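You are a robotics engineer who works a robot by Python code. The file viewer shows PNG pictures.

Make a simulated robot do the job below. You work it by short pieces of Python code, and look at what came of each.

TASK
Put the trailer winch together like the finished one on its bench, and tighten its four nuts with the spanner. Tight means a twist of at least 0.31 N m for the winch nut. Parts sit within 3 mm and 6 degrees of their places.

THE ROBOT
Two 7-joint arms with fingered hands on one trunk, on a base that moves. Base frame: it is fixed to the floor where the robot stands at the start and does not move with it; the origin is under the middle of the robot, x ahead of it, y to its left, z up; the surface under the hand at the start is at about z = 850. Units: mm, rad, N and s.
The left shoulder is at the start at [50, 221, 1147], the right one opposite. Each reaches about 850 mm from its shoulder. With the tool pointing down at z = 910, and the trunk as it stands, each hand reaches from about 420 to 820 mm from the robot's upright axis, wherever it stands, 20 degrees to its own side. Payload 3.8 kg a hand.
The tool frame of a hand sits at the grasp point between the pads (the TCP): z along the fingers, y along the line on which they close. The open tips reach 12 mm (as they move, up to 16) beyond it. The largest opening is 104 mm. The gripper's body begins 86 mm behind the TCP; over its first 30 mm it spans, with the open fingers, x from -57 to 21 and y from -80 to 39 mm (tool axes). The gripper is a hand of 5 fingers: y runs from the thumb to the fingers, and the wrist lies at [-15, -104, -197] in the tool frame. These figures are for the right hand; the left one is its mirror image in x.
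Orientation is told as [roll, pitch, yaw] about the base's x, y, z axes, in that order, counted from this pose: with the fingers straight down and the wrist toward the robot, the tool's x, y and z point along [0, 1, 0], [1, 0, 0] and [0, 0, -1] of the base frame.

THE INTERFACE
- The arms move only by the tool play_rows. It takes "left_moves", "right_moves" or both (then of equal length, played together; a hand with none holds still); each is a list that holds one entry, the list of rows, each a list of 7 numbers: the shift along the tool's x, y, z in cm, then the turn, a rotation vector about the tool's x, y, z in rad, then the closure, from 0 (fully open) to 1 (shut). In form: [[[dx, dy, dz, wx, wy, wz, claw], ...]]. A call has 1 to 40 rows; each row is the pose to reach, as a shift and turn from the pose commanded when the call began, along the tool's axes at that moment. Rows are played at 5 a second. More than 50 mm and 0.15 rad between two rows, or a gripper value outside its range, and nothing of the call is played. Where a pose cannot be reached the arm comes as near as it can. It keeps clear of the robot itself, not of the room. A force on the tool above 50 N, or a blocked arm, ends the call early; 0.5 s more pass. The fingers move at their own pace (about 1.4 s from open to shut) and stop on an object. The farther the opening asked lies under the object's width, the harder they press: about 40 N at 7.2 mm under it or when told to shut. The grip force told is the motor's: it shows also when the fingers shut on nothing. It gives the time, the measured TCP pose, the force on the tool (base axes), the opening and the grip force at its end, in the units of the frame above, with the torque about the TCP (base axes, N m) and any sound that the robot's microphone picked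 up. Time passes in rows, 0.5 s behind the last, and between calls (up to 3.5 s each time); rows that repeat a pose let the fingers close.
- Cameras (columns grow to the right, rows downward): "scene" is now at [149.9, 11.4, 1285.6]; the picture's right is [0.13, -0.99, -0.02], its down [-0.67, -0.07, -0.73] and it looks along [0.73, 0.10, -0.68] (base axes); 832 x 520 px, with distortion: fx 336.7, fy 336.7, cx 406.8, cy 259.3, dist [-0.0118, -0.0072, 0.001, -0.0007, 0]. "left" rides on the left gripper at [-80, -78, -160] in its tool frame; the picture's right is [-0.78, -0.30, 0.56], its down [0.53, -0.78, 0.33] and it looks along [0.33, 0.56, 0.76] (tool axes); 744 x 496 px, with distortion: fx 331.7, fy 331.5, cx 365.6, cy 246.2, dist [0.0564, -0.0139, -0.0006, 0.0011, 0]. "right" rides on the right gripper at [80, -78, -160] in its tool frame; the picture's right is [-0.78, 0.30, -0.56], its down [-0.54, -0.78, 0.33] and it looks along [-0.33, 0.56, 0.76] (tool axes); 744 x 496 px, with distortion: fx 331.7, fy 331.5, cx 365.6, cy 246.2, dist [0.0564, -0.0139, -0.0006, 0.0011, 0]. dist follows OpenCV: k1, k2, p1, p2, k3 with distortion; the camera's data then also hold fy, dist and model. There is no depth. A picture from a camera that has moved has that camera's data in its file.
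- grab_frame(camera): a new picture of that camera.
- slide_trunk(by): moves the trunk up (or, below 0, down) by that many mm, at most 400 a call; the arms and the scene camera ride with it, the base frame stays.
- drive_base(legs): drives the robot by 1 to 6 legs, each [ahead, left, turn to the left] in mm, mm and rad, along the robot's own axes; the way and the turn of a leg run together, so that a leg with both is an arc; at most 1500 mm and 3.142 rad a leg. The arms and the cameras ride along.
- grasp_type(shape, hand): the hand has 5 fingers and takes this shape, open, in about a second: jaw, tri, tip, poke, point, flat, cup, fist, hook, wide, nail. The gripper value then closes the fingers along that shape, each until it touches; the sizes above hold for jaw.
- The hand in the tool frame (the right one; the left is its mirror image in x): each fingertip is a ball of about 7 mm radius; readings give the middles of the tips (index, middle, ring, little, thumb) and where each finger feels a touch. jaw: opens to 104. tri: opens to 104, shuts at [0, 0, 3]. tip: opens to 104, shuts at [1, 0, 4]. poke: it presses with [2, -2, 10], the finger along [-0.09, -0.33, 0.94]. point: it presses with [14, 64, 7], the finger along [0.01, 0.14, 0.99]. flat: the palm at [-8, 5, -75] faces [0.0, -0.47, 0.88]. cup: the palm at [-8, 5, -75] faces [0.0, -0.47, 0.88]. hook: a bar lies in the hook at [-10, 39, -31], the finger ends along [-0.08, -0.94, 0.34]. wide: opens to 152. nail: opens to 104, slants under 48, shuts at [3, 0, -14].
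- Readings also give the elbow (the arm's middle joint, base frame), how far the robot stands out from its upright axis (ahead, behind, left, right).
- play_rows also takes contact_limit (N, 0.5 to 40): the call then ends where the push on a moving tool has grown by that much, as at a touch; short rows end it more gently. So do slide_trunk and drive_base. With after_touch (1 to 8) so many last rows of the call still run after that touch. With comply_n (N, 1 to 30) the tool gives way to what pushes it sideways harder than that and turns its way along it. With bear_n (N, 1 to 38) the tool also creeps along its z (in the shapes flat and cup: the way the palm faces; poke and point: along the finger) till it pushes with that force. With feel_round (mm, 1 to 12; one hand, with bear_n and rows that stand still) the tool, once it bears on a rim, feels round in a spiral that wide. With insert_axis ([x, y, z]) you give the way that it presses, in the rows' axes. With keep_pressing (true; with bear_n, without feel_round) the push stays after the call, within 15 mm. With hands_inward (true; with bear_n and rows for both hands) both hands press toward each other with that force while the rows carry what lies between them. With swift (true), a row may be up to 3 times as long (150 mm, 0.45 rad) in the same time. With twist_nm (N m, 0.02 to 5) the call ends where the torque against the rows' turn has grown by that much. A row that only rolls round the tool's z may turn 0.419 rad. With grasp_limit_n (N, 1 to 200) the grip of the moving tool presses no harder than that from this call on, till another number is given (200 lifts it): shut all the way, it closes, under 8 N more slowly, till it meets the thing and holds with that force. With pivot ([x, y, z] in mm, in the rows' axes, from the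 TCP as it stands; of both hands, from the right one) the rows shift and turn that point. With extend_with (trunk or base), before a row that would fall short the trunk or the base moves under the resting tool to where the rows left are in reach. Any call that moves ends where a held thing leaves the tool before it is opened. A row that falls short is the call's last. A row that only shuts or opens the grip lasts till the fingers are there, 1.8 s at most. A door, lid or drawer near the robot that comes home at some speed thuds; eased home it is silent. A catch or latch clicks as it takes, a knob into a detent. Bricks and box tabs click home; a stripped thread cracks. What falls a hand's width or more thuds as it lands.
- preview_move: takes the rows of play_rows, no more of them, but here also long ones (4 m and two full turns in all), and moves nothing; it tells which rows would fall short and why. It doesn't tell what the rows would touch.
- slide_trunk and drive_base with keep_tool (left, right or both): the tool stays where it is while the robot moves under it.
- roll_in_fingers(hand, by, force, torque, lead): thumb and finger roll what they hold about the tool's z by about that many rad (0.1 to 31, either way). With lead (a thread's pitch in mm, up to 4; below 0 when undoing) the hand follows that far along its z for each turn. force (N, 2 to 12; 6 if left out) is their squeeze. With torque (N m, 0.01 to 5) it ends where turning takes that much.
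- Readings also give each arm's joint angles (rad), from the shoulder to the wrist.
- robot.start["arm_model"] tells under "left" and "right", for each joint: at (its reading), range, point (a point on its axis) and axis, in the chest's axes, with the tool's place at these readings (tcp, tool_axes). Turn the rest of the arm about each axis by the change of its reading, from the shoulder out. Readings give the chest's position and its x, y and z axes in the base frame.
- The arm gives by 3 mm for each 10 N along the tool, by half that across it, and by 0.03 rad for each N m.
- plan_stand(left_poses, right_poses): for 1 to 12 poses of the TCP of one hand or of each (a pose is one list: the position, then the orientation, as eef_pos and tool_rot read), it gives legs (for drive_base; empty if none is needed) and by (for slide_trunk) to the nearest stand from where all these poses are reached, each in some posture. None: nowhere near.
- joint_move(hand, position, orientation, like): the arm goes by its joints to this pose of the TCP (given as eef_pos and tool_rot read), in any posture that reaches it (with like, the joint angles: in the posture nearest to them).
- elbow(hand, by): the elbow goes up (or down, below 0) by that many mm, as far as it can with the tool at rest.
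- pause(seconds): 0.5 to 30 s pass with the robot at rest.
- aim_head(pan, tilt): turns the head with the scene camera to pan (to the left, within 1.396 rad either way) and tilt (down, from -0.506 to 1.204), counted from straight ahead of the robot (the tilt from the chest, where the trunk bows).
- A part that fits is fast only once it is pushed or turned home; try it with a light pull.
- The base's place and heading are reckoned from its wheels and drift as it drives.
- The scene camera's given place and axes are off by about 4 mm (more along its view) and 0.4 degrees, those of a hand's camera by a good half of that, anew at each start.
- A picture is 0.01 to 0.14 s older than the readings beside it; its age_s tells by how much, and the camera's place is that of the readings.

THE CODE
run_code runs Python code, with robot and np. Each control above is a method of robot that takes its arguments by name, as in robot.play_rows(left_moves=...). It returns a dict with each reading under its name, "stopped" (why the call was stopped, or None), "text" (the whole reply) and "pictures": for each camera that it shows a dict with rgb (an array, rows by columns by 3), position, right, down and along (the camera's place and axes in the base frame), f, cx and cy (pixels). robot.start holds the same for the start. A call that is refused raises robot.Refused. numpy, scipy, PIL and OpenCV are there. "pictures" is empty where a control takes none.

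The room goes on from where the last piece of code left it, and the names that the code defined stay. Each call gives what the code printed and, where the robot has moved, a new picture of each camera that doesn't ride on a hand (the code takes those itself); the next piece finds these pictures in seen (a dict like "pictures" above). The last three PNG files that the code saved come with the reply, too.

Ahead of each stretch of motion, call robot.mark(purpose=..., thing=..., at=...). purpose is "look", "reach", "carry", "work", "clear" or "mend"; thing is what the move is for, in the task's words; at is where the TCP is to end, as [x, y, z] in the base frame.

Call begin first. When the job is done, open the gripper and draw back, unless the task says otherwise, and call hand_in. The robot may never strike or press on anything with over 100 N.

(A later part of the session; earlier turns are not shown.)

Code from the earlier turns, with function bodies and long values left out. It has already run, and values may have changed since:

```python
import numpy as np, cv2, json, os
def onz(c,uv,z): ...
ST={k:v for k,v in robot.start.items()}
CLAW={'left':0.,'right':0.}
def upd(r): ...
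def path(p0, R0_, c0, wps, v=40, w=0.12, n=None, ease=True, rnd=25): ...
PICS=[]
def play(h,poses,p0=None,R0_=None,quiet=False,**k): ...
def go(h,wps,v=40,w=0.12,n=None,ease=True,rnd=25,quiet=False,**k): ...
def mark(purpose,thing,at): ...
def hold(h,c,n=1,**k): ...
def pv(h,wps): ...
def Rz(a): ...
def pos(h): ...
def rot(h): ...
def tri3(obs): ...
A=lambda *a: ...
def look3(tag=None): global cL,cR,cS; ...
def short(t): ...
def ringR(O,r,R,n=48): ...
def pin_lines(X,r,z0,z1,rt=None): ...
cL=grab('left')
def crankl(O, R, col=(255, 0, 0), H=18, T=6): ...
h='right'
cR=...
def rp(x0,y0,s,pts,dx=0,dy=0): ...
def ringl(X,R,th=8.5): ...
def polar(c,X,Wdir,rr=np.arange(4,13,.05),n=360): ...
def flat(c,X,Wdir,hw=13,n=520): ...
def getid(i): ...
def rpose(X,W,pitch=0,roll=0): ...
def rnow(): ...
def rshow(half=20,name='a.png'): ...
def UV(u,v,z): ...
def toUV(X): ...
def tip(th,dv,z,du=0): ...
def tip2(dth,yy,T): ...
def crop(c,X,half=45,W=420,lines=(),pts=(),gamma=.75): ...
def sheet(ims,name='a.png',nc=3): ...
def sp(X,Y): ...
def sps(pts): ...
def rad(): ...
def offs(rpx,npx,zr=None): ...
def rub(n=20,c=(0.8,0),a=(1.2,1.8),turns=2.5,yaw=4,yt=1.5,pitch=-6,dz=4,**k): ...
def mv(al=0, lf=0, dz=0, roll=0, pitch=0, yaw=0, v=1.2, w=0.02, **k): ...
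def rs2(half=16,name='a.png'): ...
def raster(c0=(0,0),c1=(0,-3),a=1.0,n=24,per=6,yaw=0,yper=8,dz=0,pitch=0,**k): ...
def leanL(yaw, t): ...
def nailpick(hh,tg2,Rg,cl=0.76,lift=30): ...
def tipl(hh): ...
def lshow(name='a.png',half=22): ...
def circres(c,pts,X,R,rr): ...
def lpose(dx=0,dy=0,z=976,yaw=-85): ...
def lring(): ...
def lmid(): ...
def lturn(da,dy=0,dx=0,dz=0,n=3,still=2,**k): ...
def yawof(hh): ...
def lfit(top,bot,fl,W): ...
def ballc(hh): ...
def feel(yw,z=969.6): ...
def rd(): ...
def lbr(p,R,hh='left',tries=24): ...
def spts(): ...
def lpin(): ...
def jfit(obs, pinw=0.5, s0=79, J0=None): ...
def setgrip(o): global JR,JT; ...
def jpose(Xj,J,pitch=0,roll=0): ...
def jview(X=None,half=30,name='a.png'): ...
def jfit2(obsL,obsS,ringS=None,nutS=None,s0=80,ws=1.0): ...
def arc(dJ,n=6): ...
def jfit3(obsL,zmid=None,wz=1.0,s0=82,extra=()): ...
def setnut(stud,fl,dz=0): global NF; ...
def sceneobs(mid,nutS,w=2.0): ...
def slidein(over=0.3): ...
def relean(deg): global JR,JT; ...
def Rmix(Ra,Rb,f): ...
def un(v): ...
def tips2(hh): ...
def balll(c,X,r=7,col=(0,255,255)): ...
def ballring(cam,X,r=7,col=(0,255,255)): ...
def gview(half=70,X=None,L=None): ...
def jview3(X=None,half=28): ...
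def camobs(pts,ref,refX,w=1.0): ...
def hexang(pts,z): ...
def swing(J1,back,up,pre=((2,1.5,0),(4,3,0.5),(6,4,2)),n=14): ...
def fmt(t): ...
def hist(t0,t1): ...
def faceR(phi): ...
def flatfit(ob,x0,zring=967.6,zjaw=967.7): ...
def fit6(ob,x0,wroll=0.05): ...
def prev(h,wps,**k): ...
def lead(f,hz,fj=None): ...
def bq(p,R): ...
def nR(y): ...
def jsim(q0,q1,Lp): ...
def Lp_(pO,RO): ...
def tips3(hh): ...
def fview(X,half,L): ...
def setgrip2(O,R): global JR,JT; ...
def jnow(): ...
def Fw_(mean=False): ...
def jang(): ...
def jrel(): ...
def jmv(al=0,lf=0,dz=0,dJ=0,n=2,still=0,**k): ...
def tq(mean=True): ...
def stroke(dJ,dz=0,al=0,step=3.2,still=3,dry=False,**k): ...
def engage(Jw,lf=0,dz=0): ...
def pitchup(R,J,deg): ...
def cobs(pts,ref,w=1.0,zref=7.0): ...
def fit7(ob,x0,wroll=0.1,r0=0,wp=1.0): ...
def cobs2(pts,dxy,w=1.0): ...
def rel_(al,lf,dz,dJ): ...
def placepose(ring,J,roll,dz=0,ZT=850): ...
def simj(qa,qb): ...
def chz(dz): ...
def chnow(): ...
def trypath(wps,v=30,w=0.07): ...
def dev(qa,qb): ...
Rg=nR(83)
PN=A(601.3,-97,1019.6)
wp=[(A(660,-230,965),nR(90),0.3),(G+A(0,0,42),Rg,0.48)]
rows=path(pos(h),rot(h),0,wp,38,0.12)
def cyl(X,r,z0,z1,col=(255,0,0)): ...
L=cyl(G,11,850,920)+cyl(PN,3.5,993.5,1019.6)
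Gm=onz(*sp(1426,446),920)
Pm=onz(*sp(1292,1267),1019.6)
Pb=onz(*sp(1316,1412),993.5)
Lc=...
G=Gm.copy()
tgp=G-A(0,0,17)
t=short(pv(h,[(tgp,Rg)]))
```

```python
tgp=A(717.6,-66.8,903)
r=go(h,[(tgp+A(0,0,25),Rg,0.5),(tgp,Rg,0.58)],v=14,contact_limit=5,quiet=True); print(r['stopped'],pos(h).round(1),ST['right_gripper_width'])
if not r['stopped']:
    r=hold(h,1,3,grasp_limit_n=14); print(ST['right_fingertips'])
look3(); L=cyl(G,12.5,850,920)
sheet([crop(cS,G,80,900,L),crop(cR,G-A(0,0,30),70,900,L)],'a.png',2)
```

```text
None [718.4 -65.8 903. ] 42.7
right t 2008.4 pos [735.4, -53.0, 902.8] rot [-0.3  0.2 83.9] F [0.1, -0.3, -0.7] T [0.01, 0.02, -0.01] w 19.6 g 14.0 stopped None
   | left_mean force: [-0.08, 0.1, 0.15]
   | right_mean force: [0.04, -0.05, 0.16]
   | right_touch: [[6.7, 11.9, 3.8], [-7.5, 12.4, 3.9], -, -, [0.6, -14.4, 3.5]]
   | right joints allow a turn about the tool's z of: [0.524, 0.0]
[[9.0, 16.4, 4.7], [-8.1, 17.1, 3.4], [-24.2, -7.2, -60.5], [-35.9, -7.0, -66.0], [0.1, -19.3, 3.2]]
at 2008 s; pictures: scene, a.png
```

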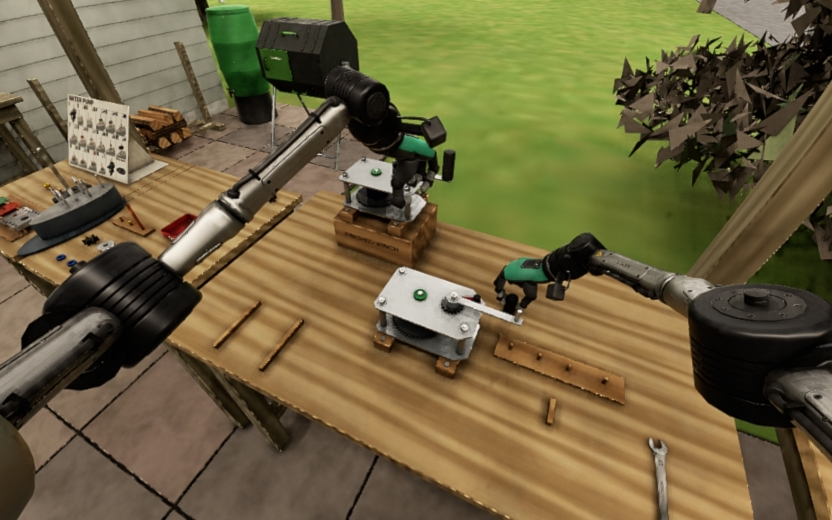

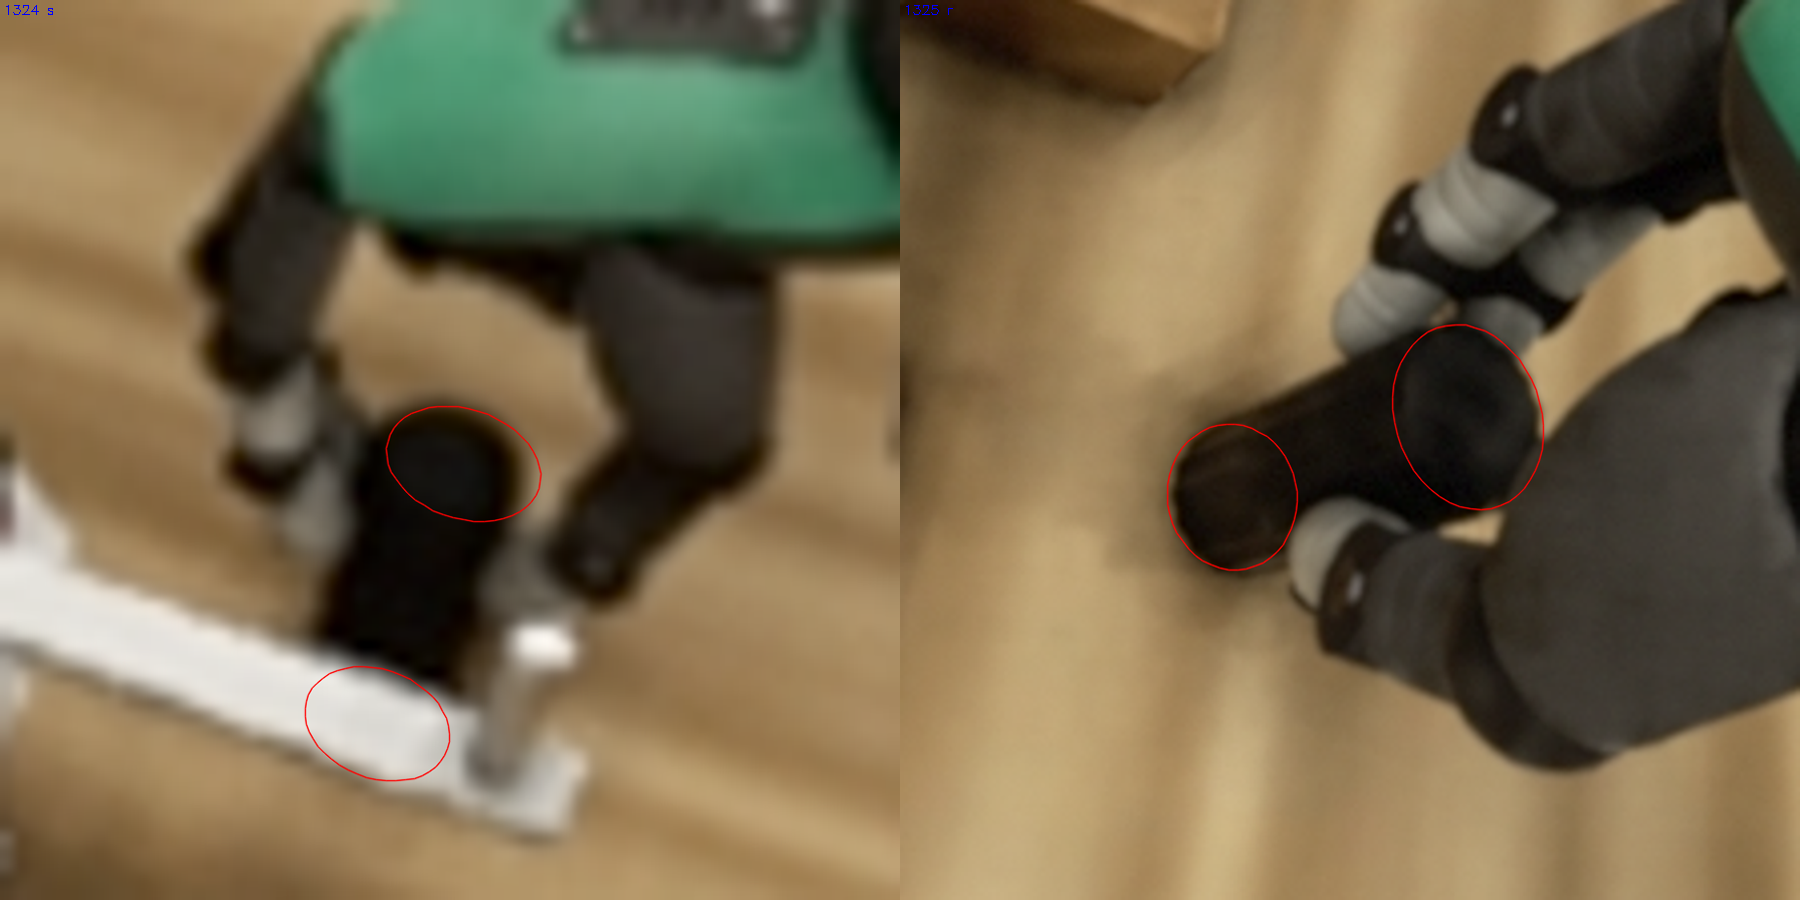

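```python
PN=A(599.9,-98.0,1019.6)
GB=rot(h).T@(A(717.9,-66.6,850)-pos(h)); print(GB)
top=PN+A(0,0,8)-Rg@GB
mark('carry','black grip',top-A(0,0,33))
p=pos(h)
r=go(h,[(p+A(0,0,25),Rg,1),(A(708,-69,1020),Rg,1),(A(665,-80,1092),Rg,1),(top+A(8,2,8),Rg,1),(top,Rg,1)],v=24,rnd=20); print(pos(h).round(1),top.round(1),ST['right_joint angles'])
look3()
def gl():
    B=pos(h)+rot(h)@GB; return [(ringR(B,12.3,rot(h)),(255,0,0)),(ringR(B-70*rot(h)[:,2],12.3,rot(h)),(255,0,0))]+cyl(PN,4,993.5,1019.6,(0,255,0))
def gview2(half=45,X=None):
    X=PN+A(0,0,15) if X is None else X
    sheet([crop(cL,X,half,600),crop(cS,X,half*1.2,600),crop(cR,X,half,600),crop(cL,X,half,600,gl()),crop(cS,X,half*1.2,600,gl()),crop(cR,X,half,600,gl())],'a.png',3)
gview2()
```

```text
[ 1.13 -0.6  52.8 ]
right t 2011.6 pos [619.8, -87.4, 1080.4] rot [ 0.2  0.1 83.6] F [0.3, -0.1, -0.2] T [0.0, 0.0, 0.04] w 19.6 g 14.3 stopped None
   | right_touch: [[6.5, 12.1, 4.2], [-6.6, 12.7, 4.7], -, -, [1.6, -14.3, 2.8]]
   | right joints allow a turn about the tool's z of: [0.175, -5.76]
[ 602.7  -98.6 1080.4] [ 601.1  -97.5 1080.4] [1.984, 0.846, -2.363, 1.731, -0.983, 0.475, 2.588]
at 2012 s; pictures: scene, a.png
```

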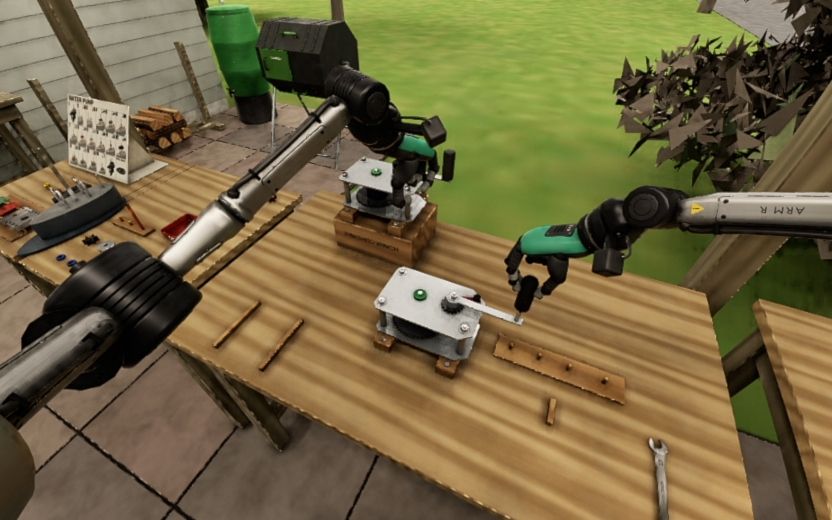

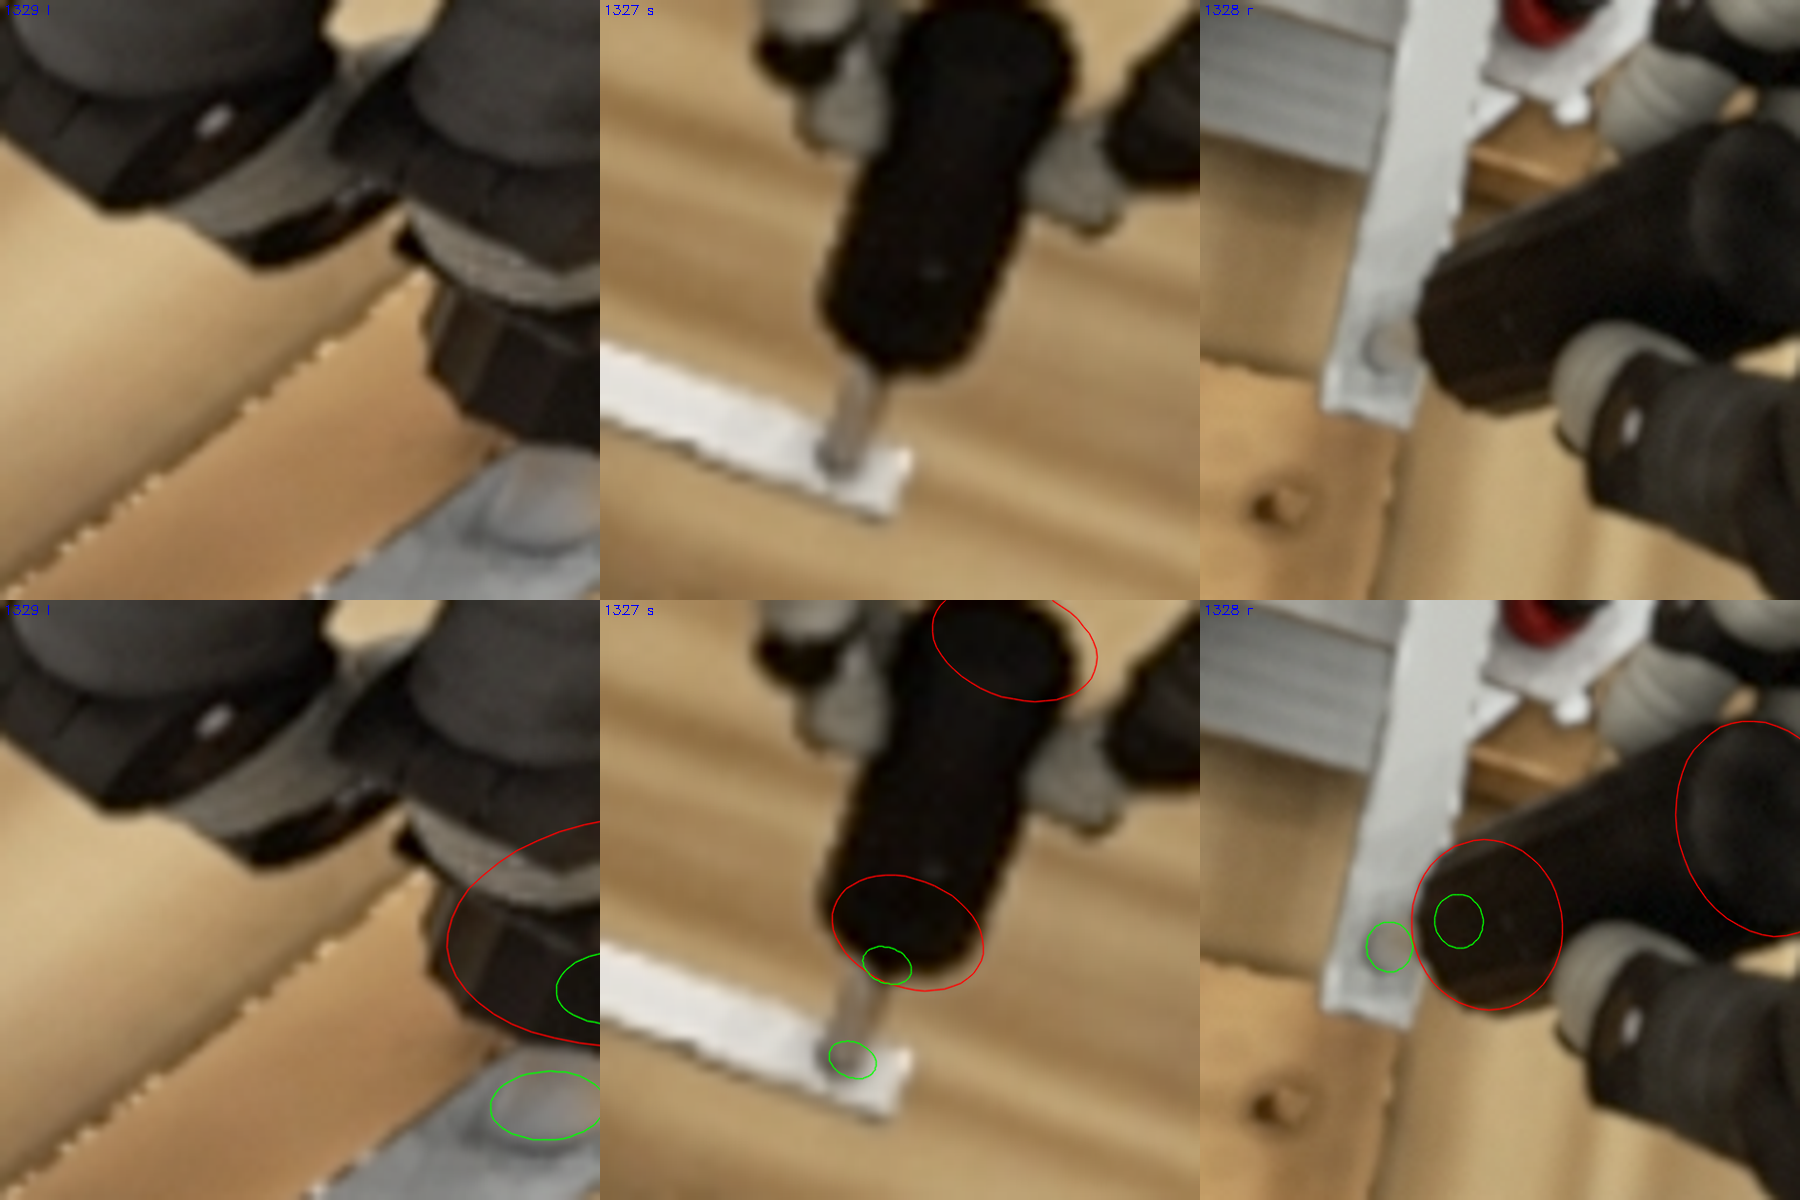

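```python
p=pos(h); R=rot(h); d=A(-2.0,1.4,0)
mark('carry','black grip',p+d-A(0,0,33.5))
r=play(h,[(p+d*0.7-A(0,0,2),R,1),(p+d-A(0,0,5),R,1),(p+d-A(0,0,8),R,1),(p+d-A(0,0,11),R,1),(p+d-A(0,0,15),R,1),(p+d-A(0,0,19),R,1),(p+d-A(0,0,23),R,1),(p+d-A(0,0,27),R,1),(p+d-A(0,0,30),R,1),(p+d-A(0,0,32.5),R,1),(p+d-A(0,0,34),R,1)],contact_limit=4)
print((pos(h)+rot(h)@GB).round(1))
look3(); gview2()
```

```text
right t 2014.2 pos [616.6, -86.2, 1047.6] rot [ 0.1  0.1 83.7] F [0.4, -0.1, 0.4] T [0.04, -0.01, -0.04] w 19.7 g 14.6 stopped None
   | right_touch: [[7.1, 11.4, 4.2], [-7.6, 11.8, 3.7], -, -, [1.3, -14.3, 3.1]]
   | right joints allow a turn about the tool's z of: [0.175, -5.76]
[598.3 -97.9 994.8]
at 2014 s; pictures: scene, a.png
```

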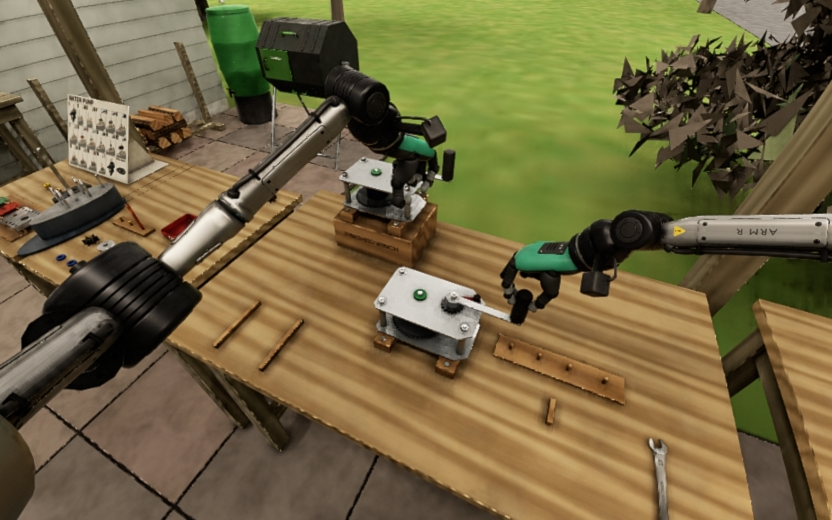

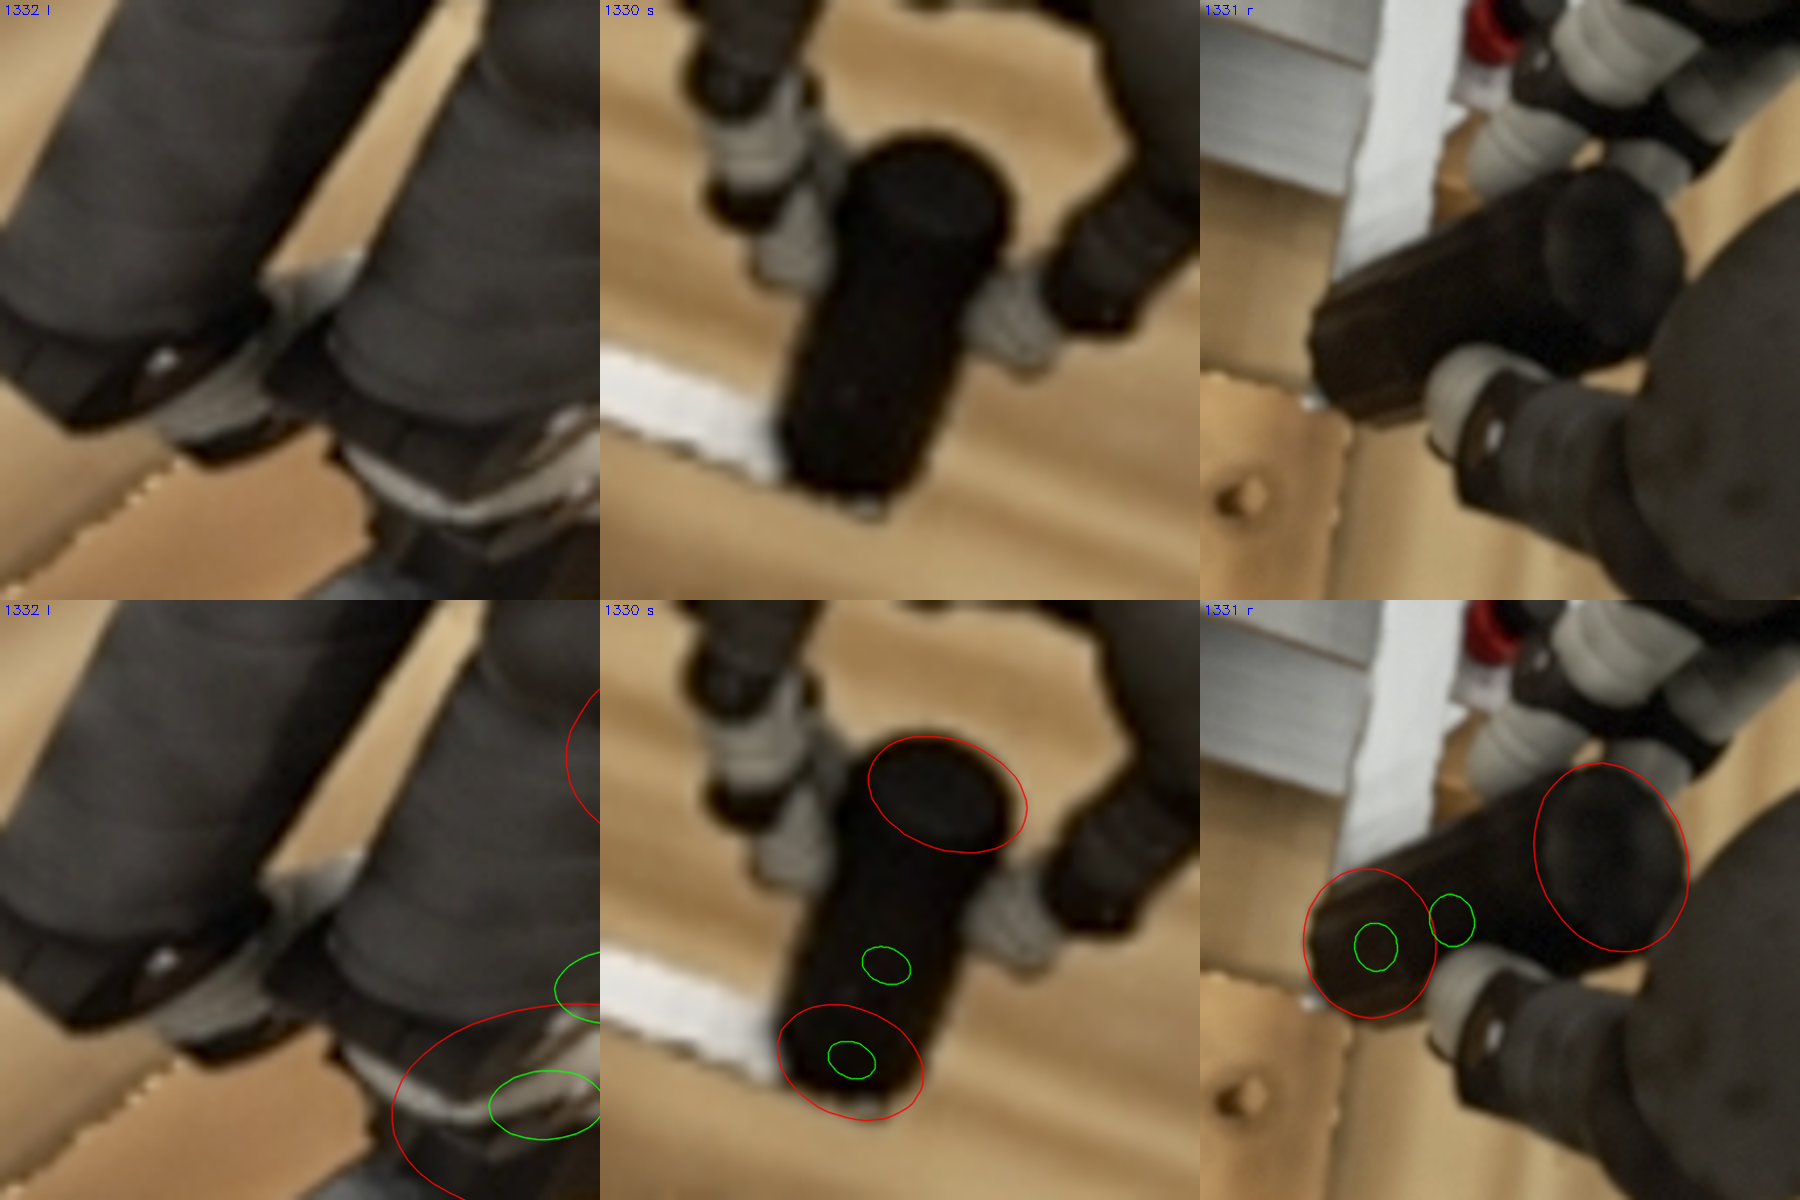

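```python
p=pos(h); R=rot(h)
mark('work','black grip',p+A(1.5,0,-2))
r=play(h,[(p+A(0.7,0,-1),R,1),(p+A(1.3,0.1,-2),R,1),(p+A(1.5,0.2,-3),R,1),(p+A(1.5,0.2,-4),R,1),(p+A(1.5,0.2,-5),R,1),(p+A(1.5,0.2,-6),R,1)],contact_limit=10)
print((pos(h)+rot(h)@GB).round(1), [l for l in r['text'].split('\n') if 'heard' in l])
look3(); gview2()
```

```text
right t 2015.8 pos [619.3, -85.0, 1041.5] rot [ 0.1  0.1 83.7] F [-0.1, -1.4, 1.5] T [-0.02, -0.02, 0.0] w 19.5 g 14.1 stopped None
   | right_touch: [[6.7, 10.6, 3.7], [-8.5, 11.3, 3.8], -, -, [-0.3, -14.0, 2.9]]
   | right joints allow a turn about the tool's z of: [0.175, -5.76]
[601.  -96.7 988.7] []
at 2016 s; pictures: scene, a.png
```

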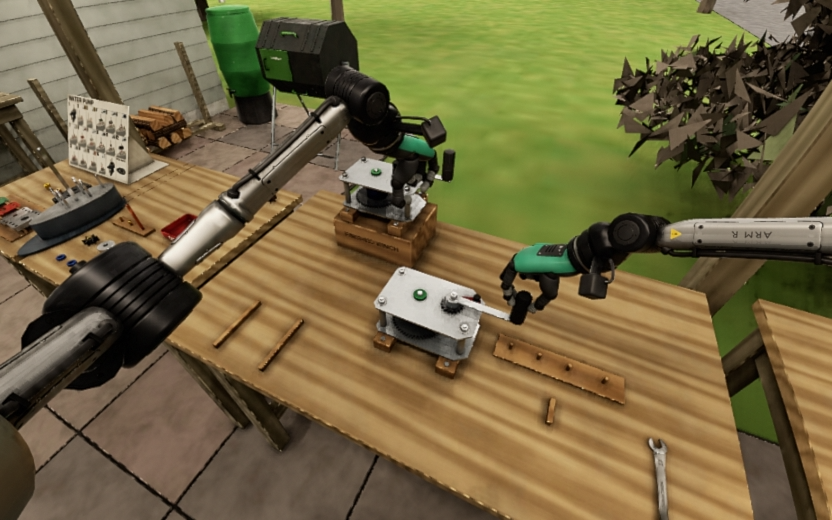

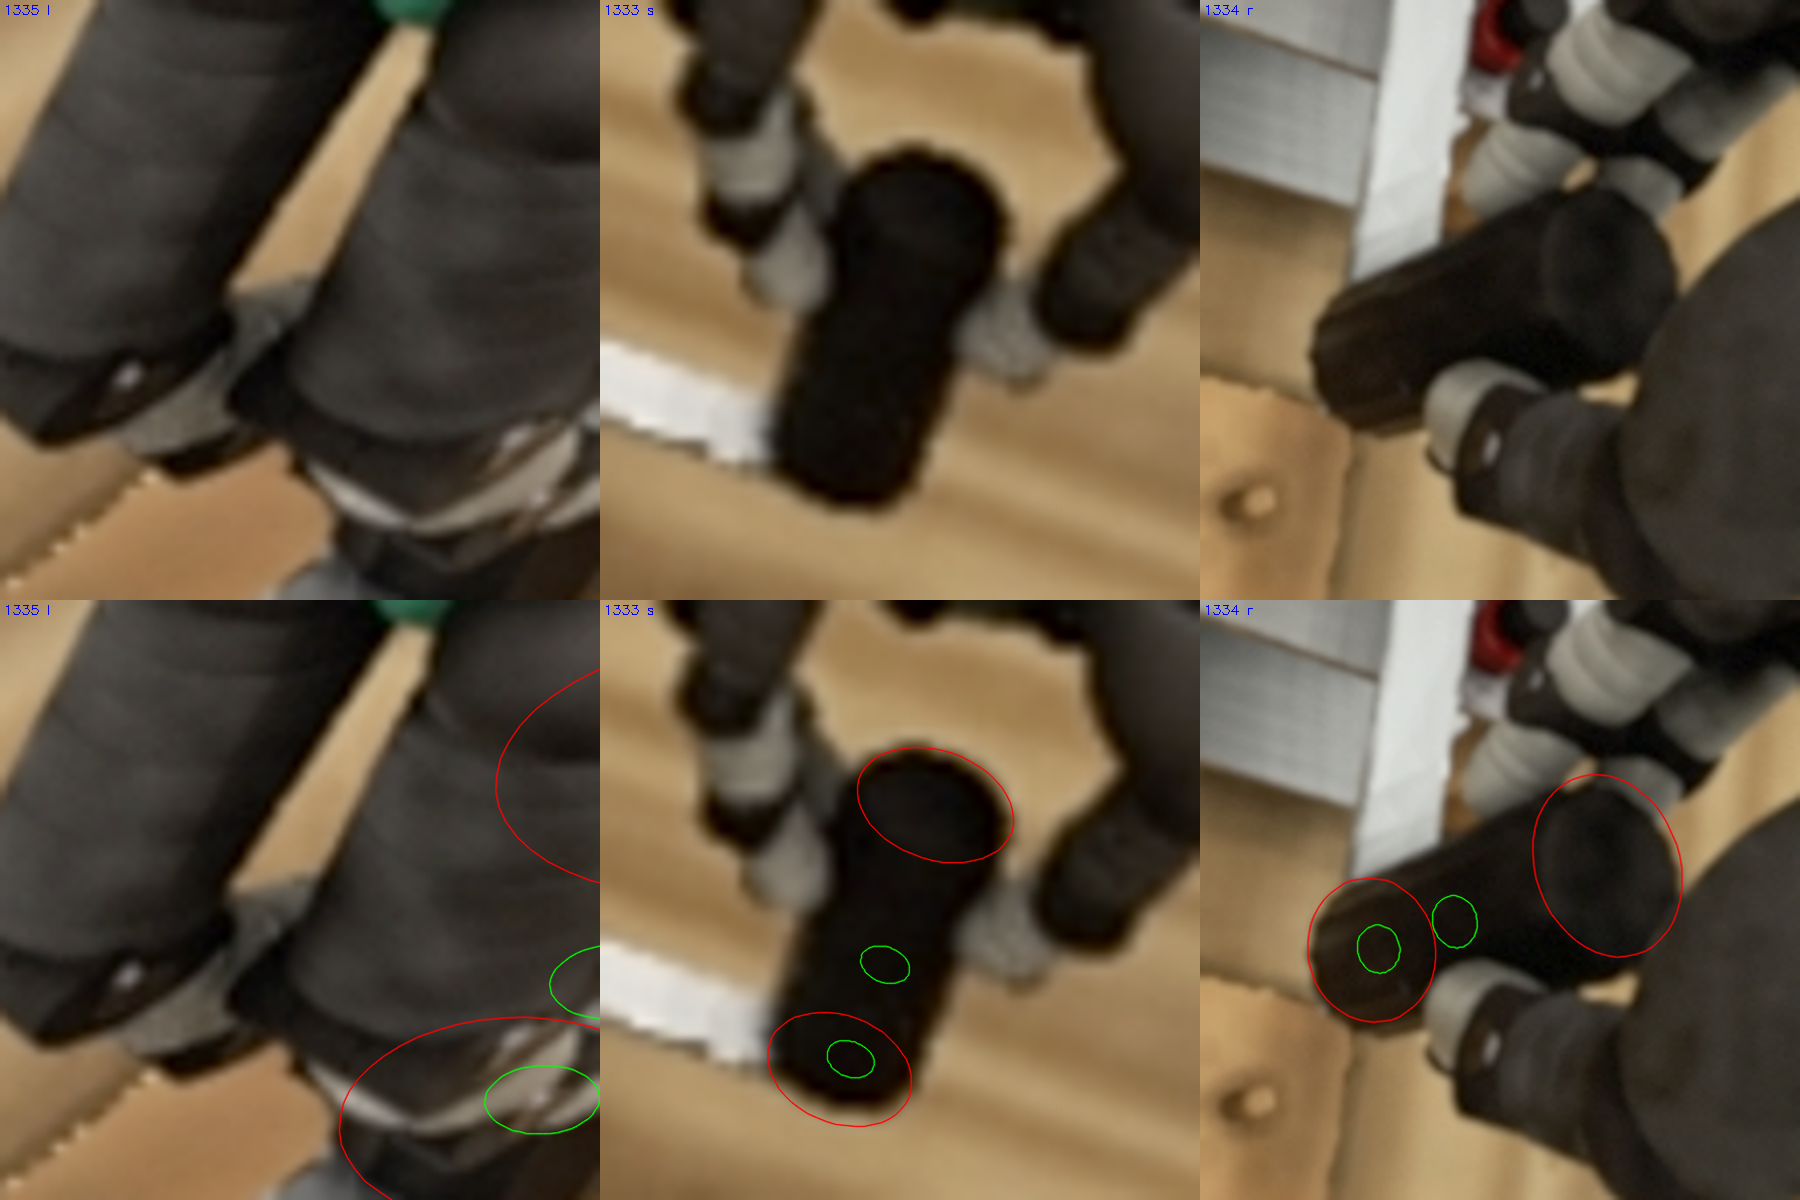

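```python
print(type(PICS),len(PICS))
def pic(i):
    if isinstance(PICS,dict): return PICS[i]
    return [c for c in PICS if c.get('id')==i][-1]
Lc=crankl(A(586,27.1,993.5),Rz(np.radians(96.6)))
X=A(595,-45,1000)
sheet([crop(pic(i),X,85,600,Lc) for i in (1327,1330,1333)]+[crop(pic(i),X,75,600,Lc) for i in (1328,1331,1334)]+[crop(pic(i),A(592,-20,995),65,600,Lc) for i in (1329,1332,1335)],'a.png',3)
```

```text
<class 'list'> 1336
at 2016 s; pictures: a.png
```

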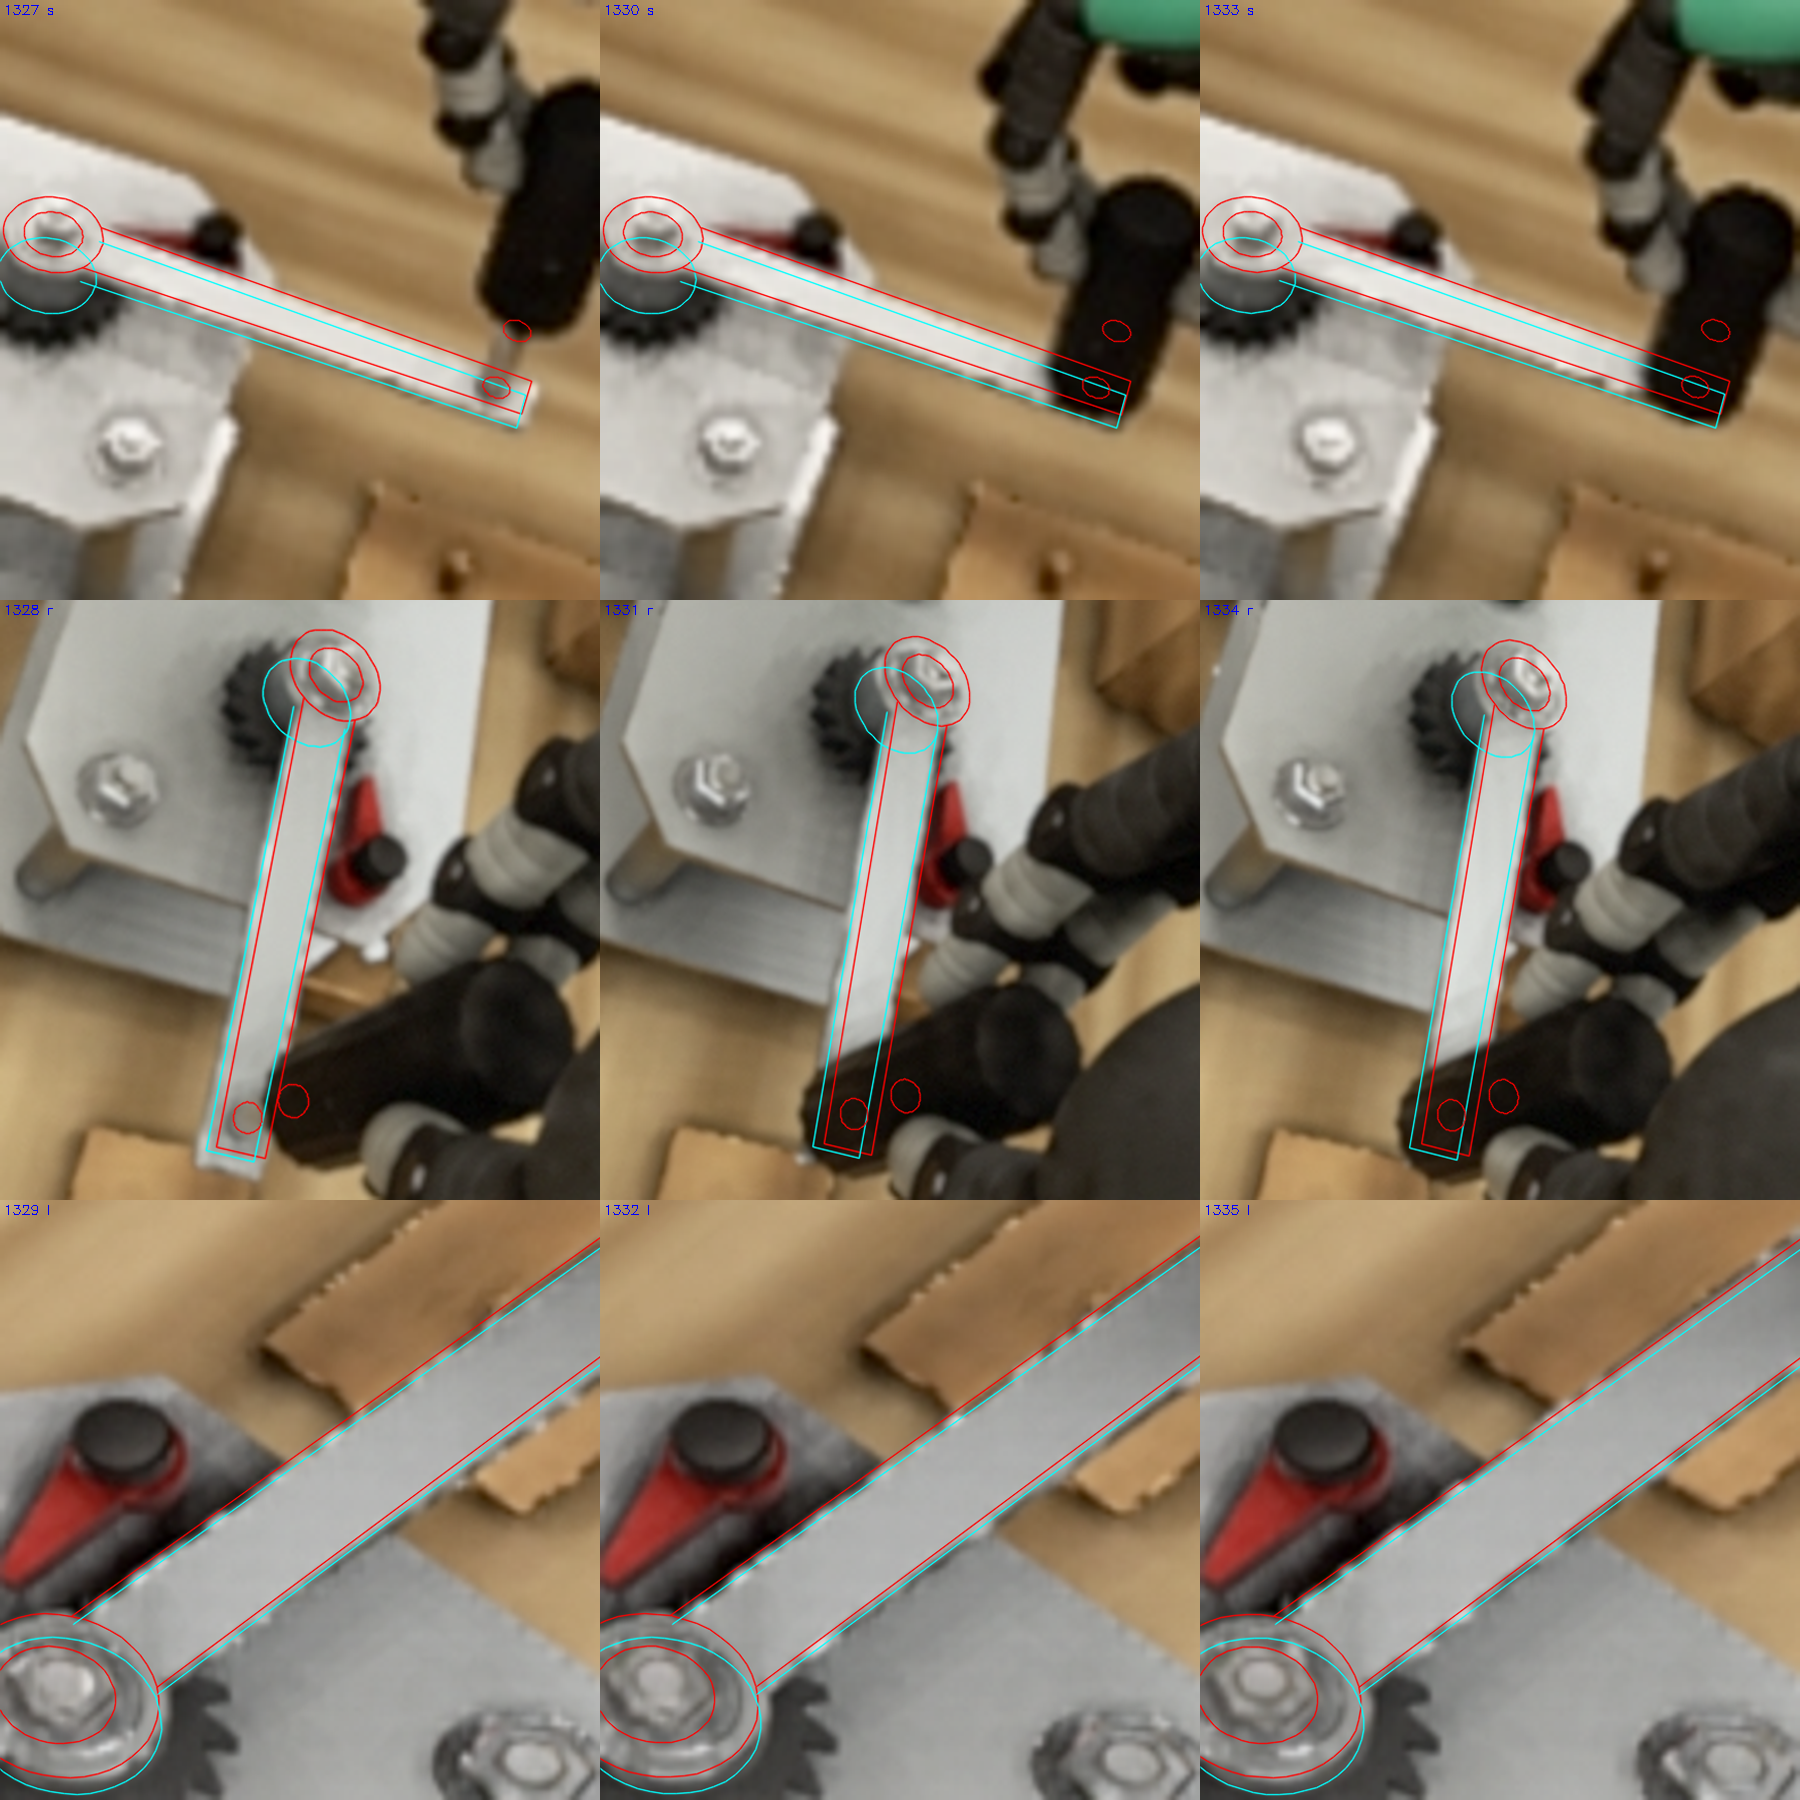

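```python
X=A(600,-98,1003)
sheet([crop(pic(1322),X,30,600),crop(pic(1328),A(600,-98,995),25,600),crop(pic(1321),X,35,600),crop(pic(1323),X,40,600),crop(pic(1329),A(600,-98,995),35,600),crop(pic(1297),X,35,600)]
 +[crop(pic(i),A(586,27,1000),25,600,cyl(A(586,27.1,0),3.3,1006.3,1006.3)+cyl(A(586,27.1,0),14,993.5,993.5)) for i in (1322,1328,1321)],'a.png',3)
```

```text
at 2016 s; pictures: a.png
```

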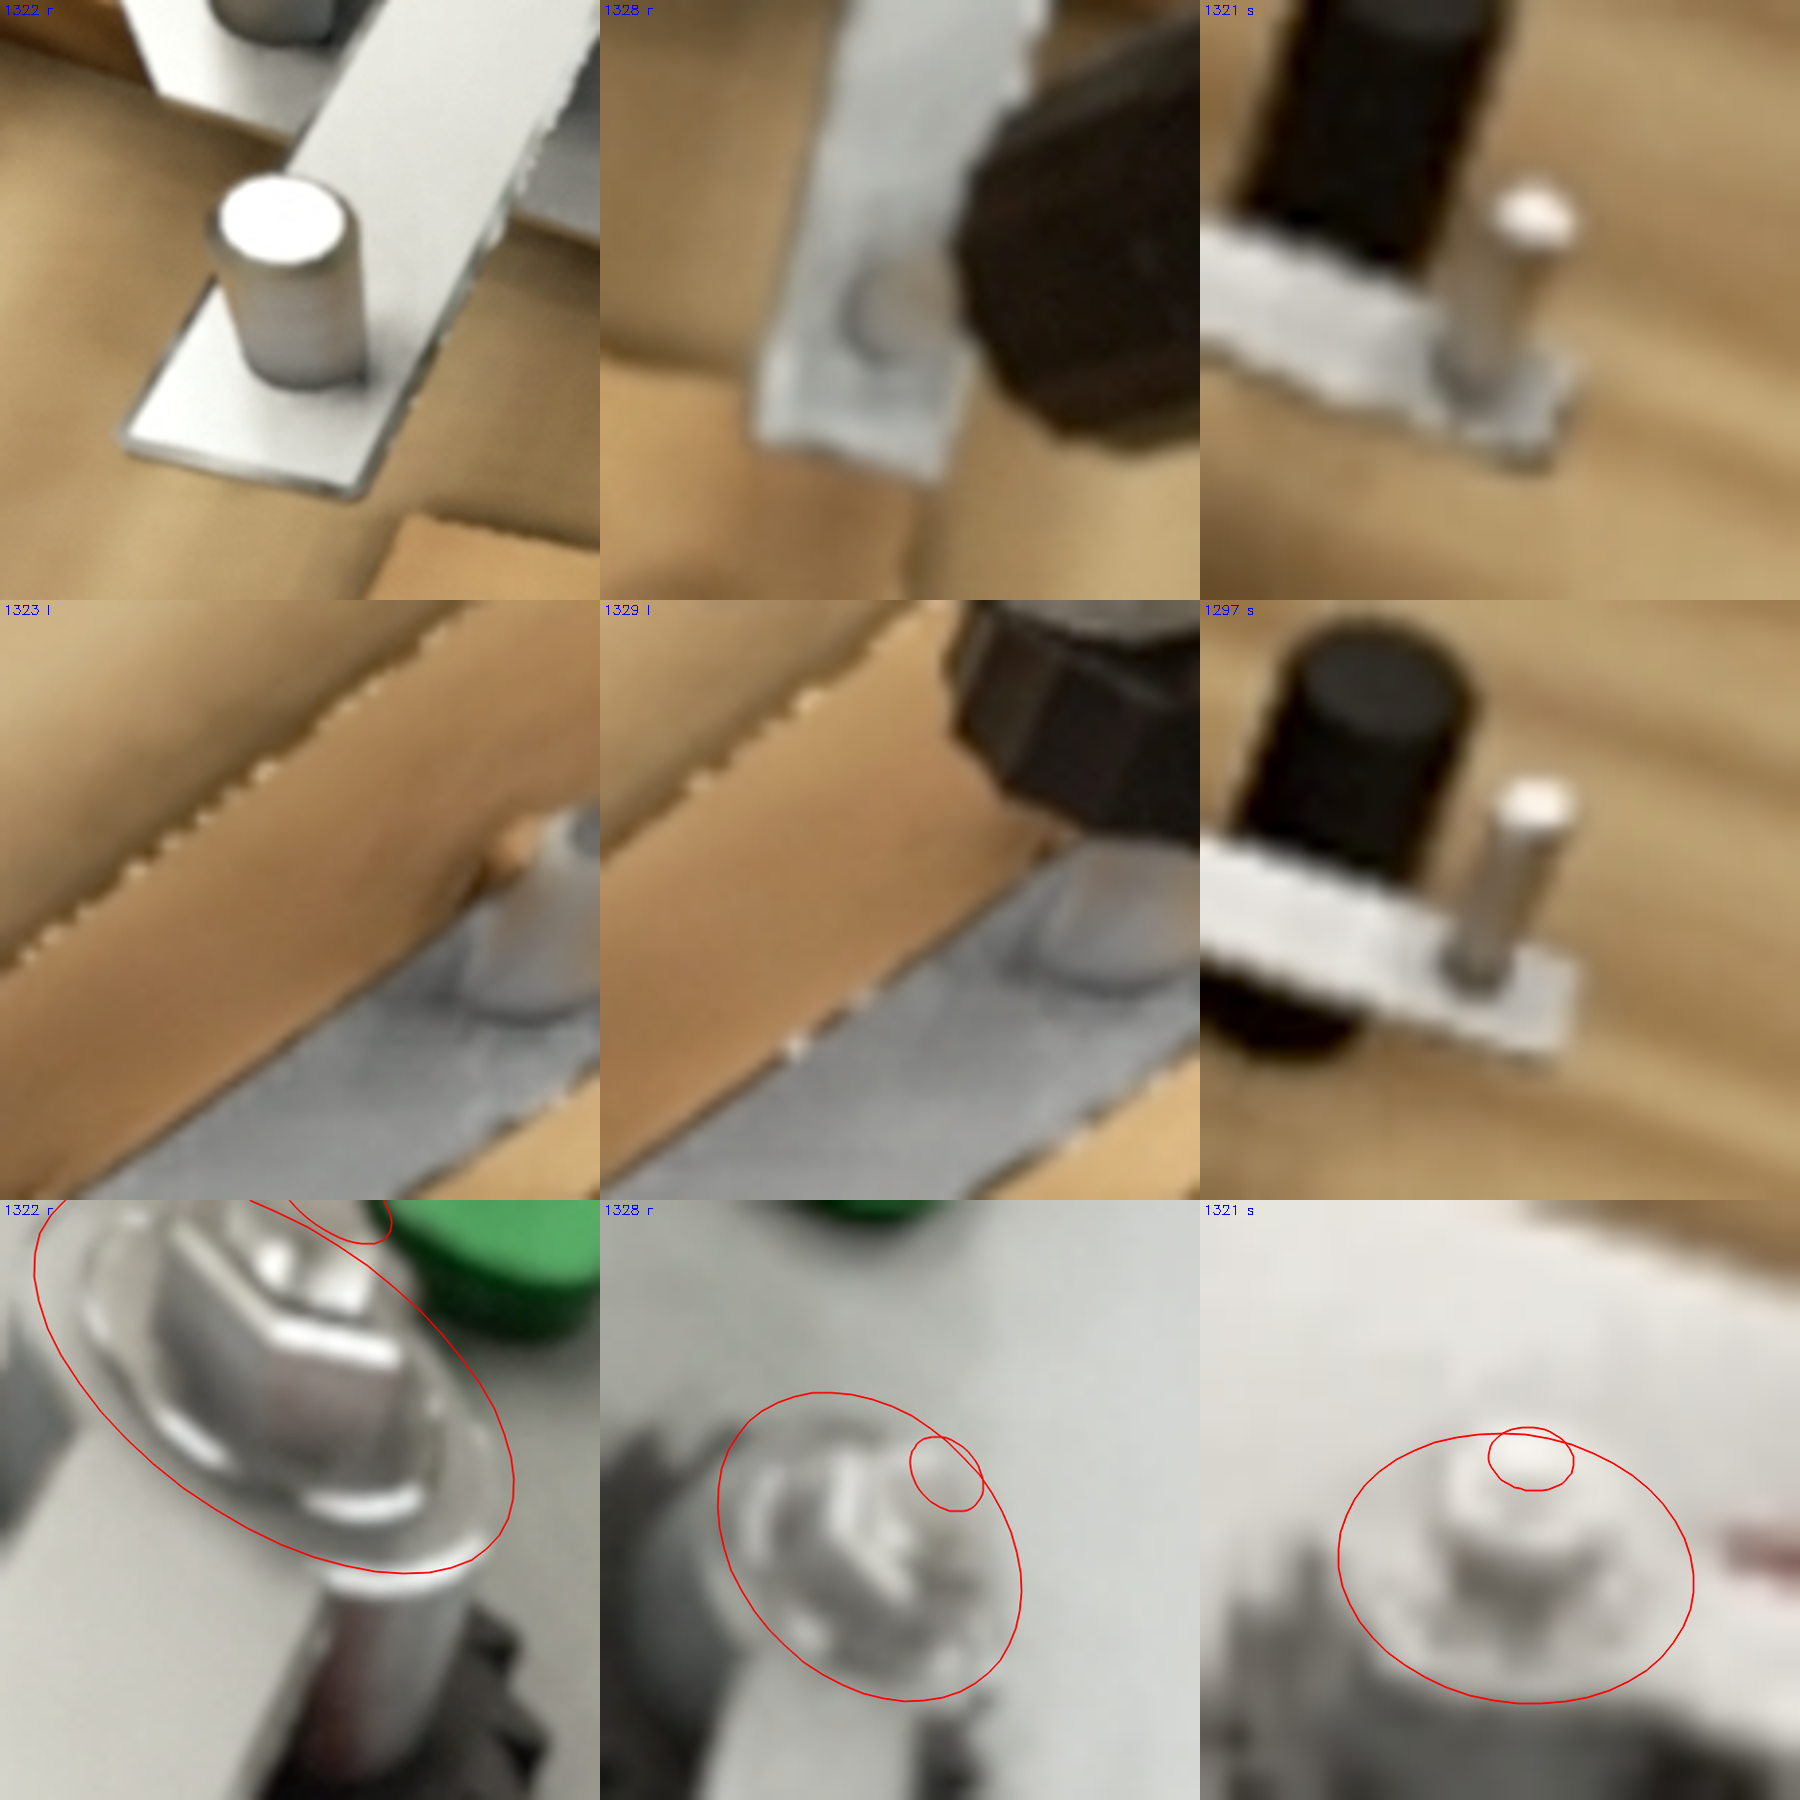

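```python
b=[sp(305,347),sp(890,315),sp(1470,372),sp(535,978),sp(1117,950),sp(1477,972)]
print('base all',tri3(b)); print('base R+L',tri3([b[0],b[1],b[3],b[4]])); print('base R',tri3(b[:2])); print('R1,S',tri3([b[0],b[2],b[5]]))
t_=[sp(283,219),sp(1537,215),sp(1536,803)]; print('top',tri3(t_))
print('corner',tri3([sp(357,487),sp(940,478)]),tri3([sp(128,433),sp(790,435)]))
```

```text
base all (array([599.49, -97.29, 992.02]), [0.4, 1.2, 1.2, 0.6, 0.6, 0.5])
base R+L (array([599.53, -97.81, 991.35]), [0.3, 0.8, 0.3, 0.6])
base R (array([599.76, -98.24, 992.74]), [0.3, 0.3])
R1,S (array([599.71, -96.85, 991.88]), [0.8, 0.8, 0.1])
top (array([ 599.74,  -97.06, 1018.74]), [0.9, 0.2, 0.8])
corner (array([ 608.17, -107.66,  991.48]), [0.9, 0.9]) (array([ 594.54, -109.42,  994.35]), [0.5, 0.5])
at 2016 s; pictures: none, as the robot has not moved
```

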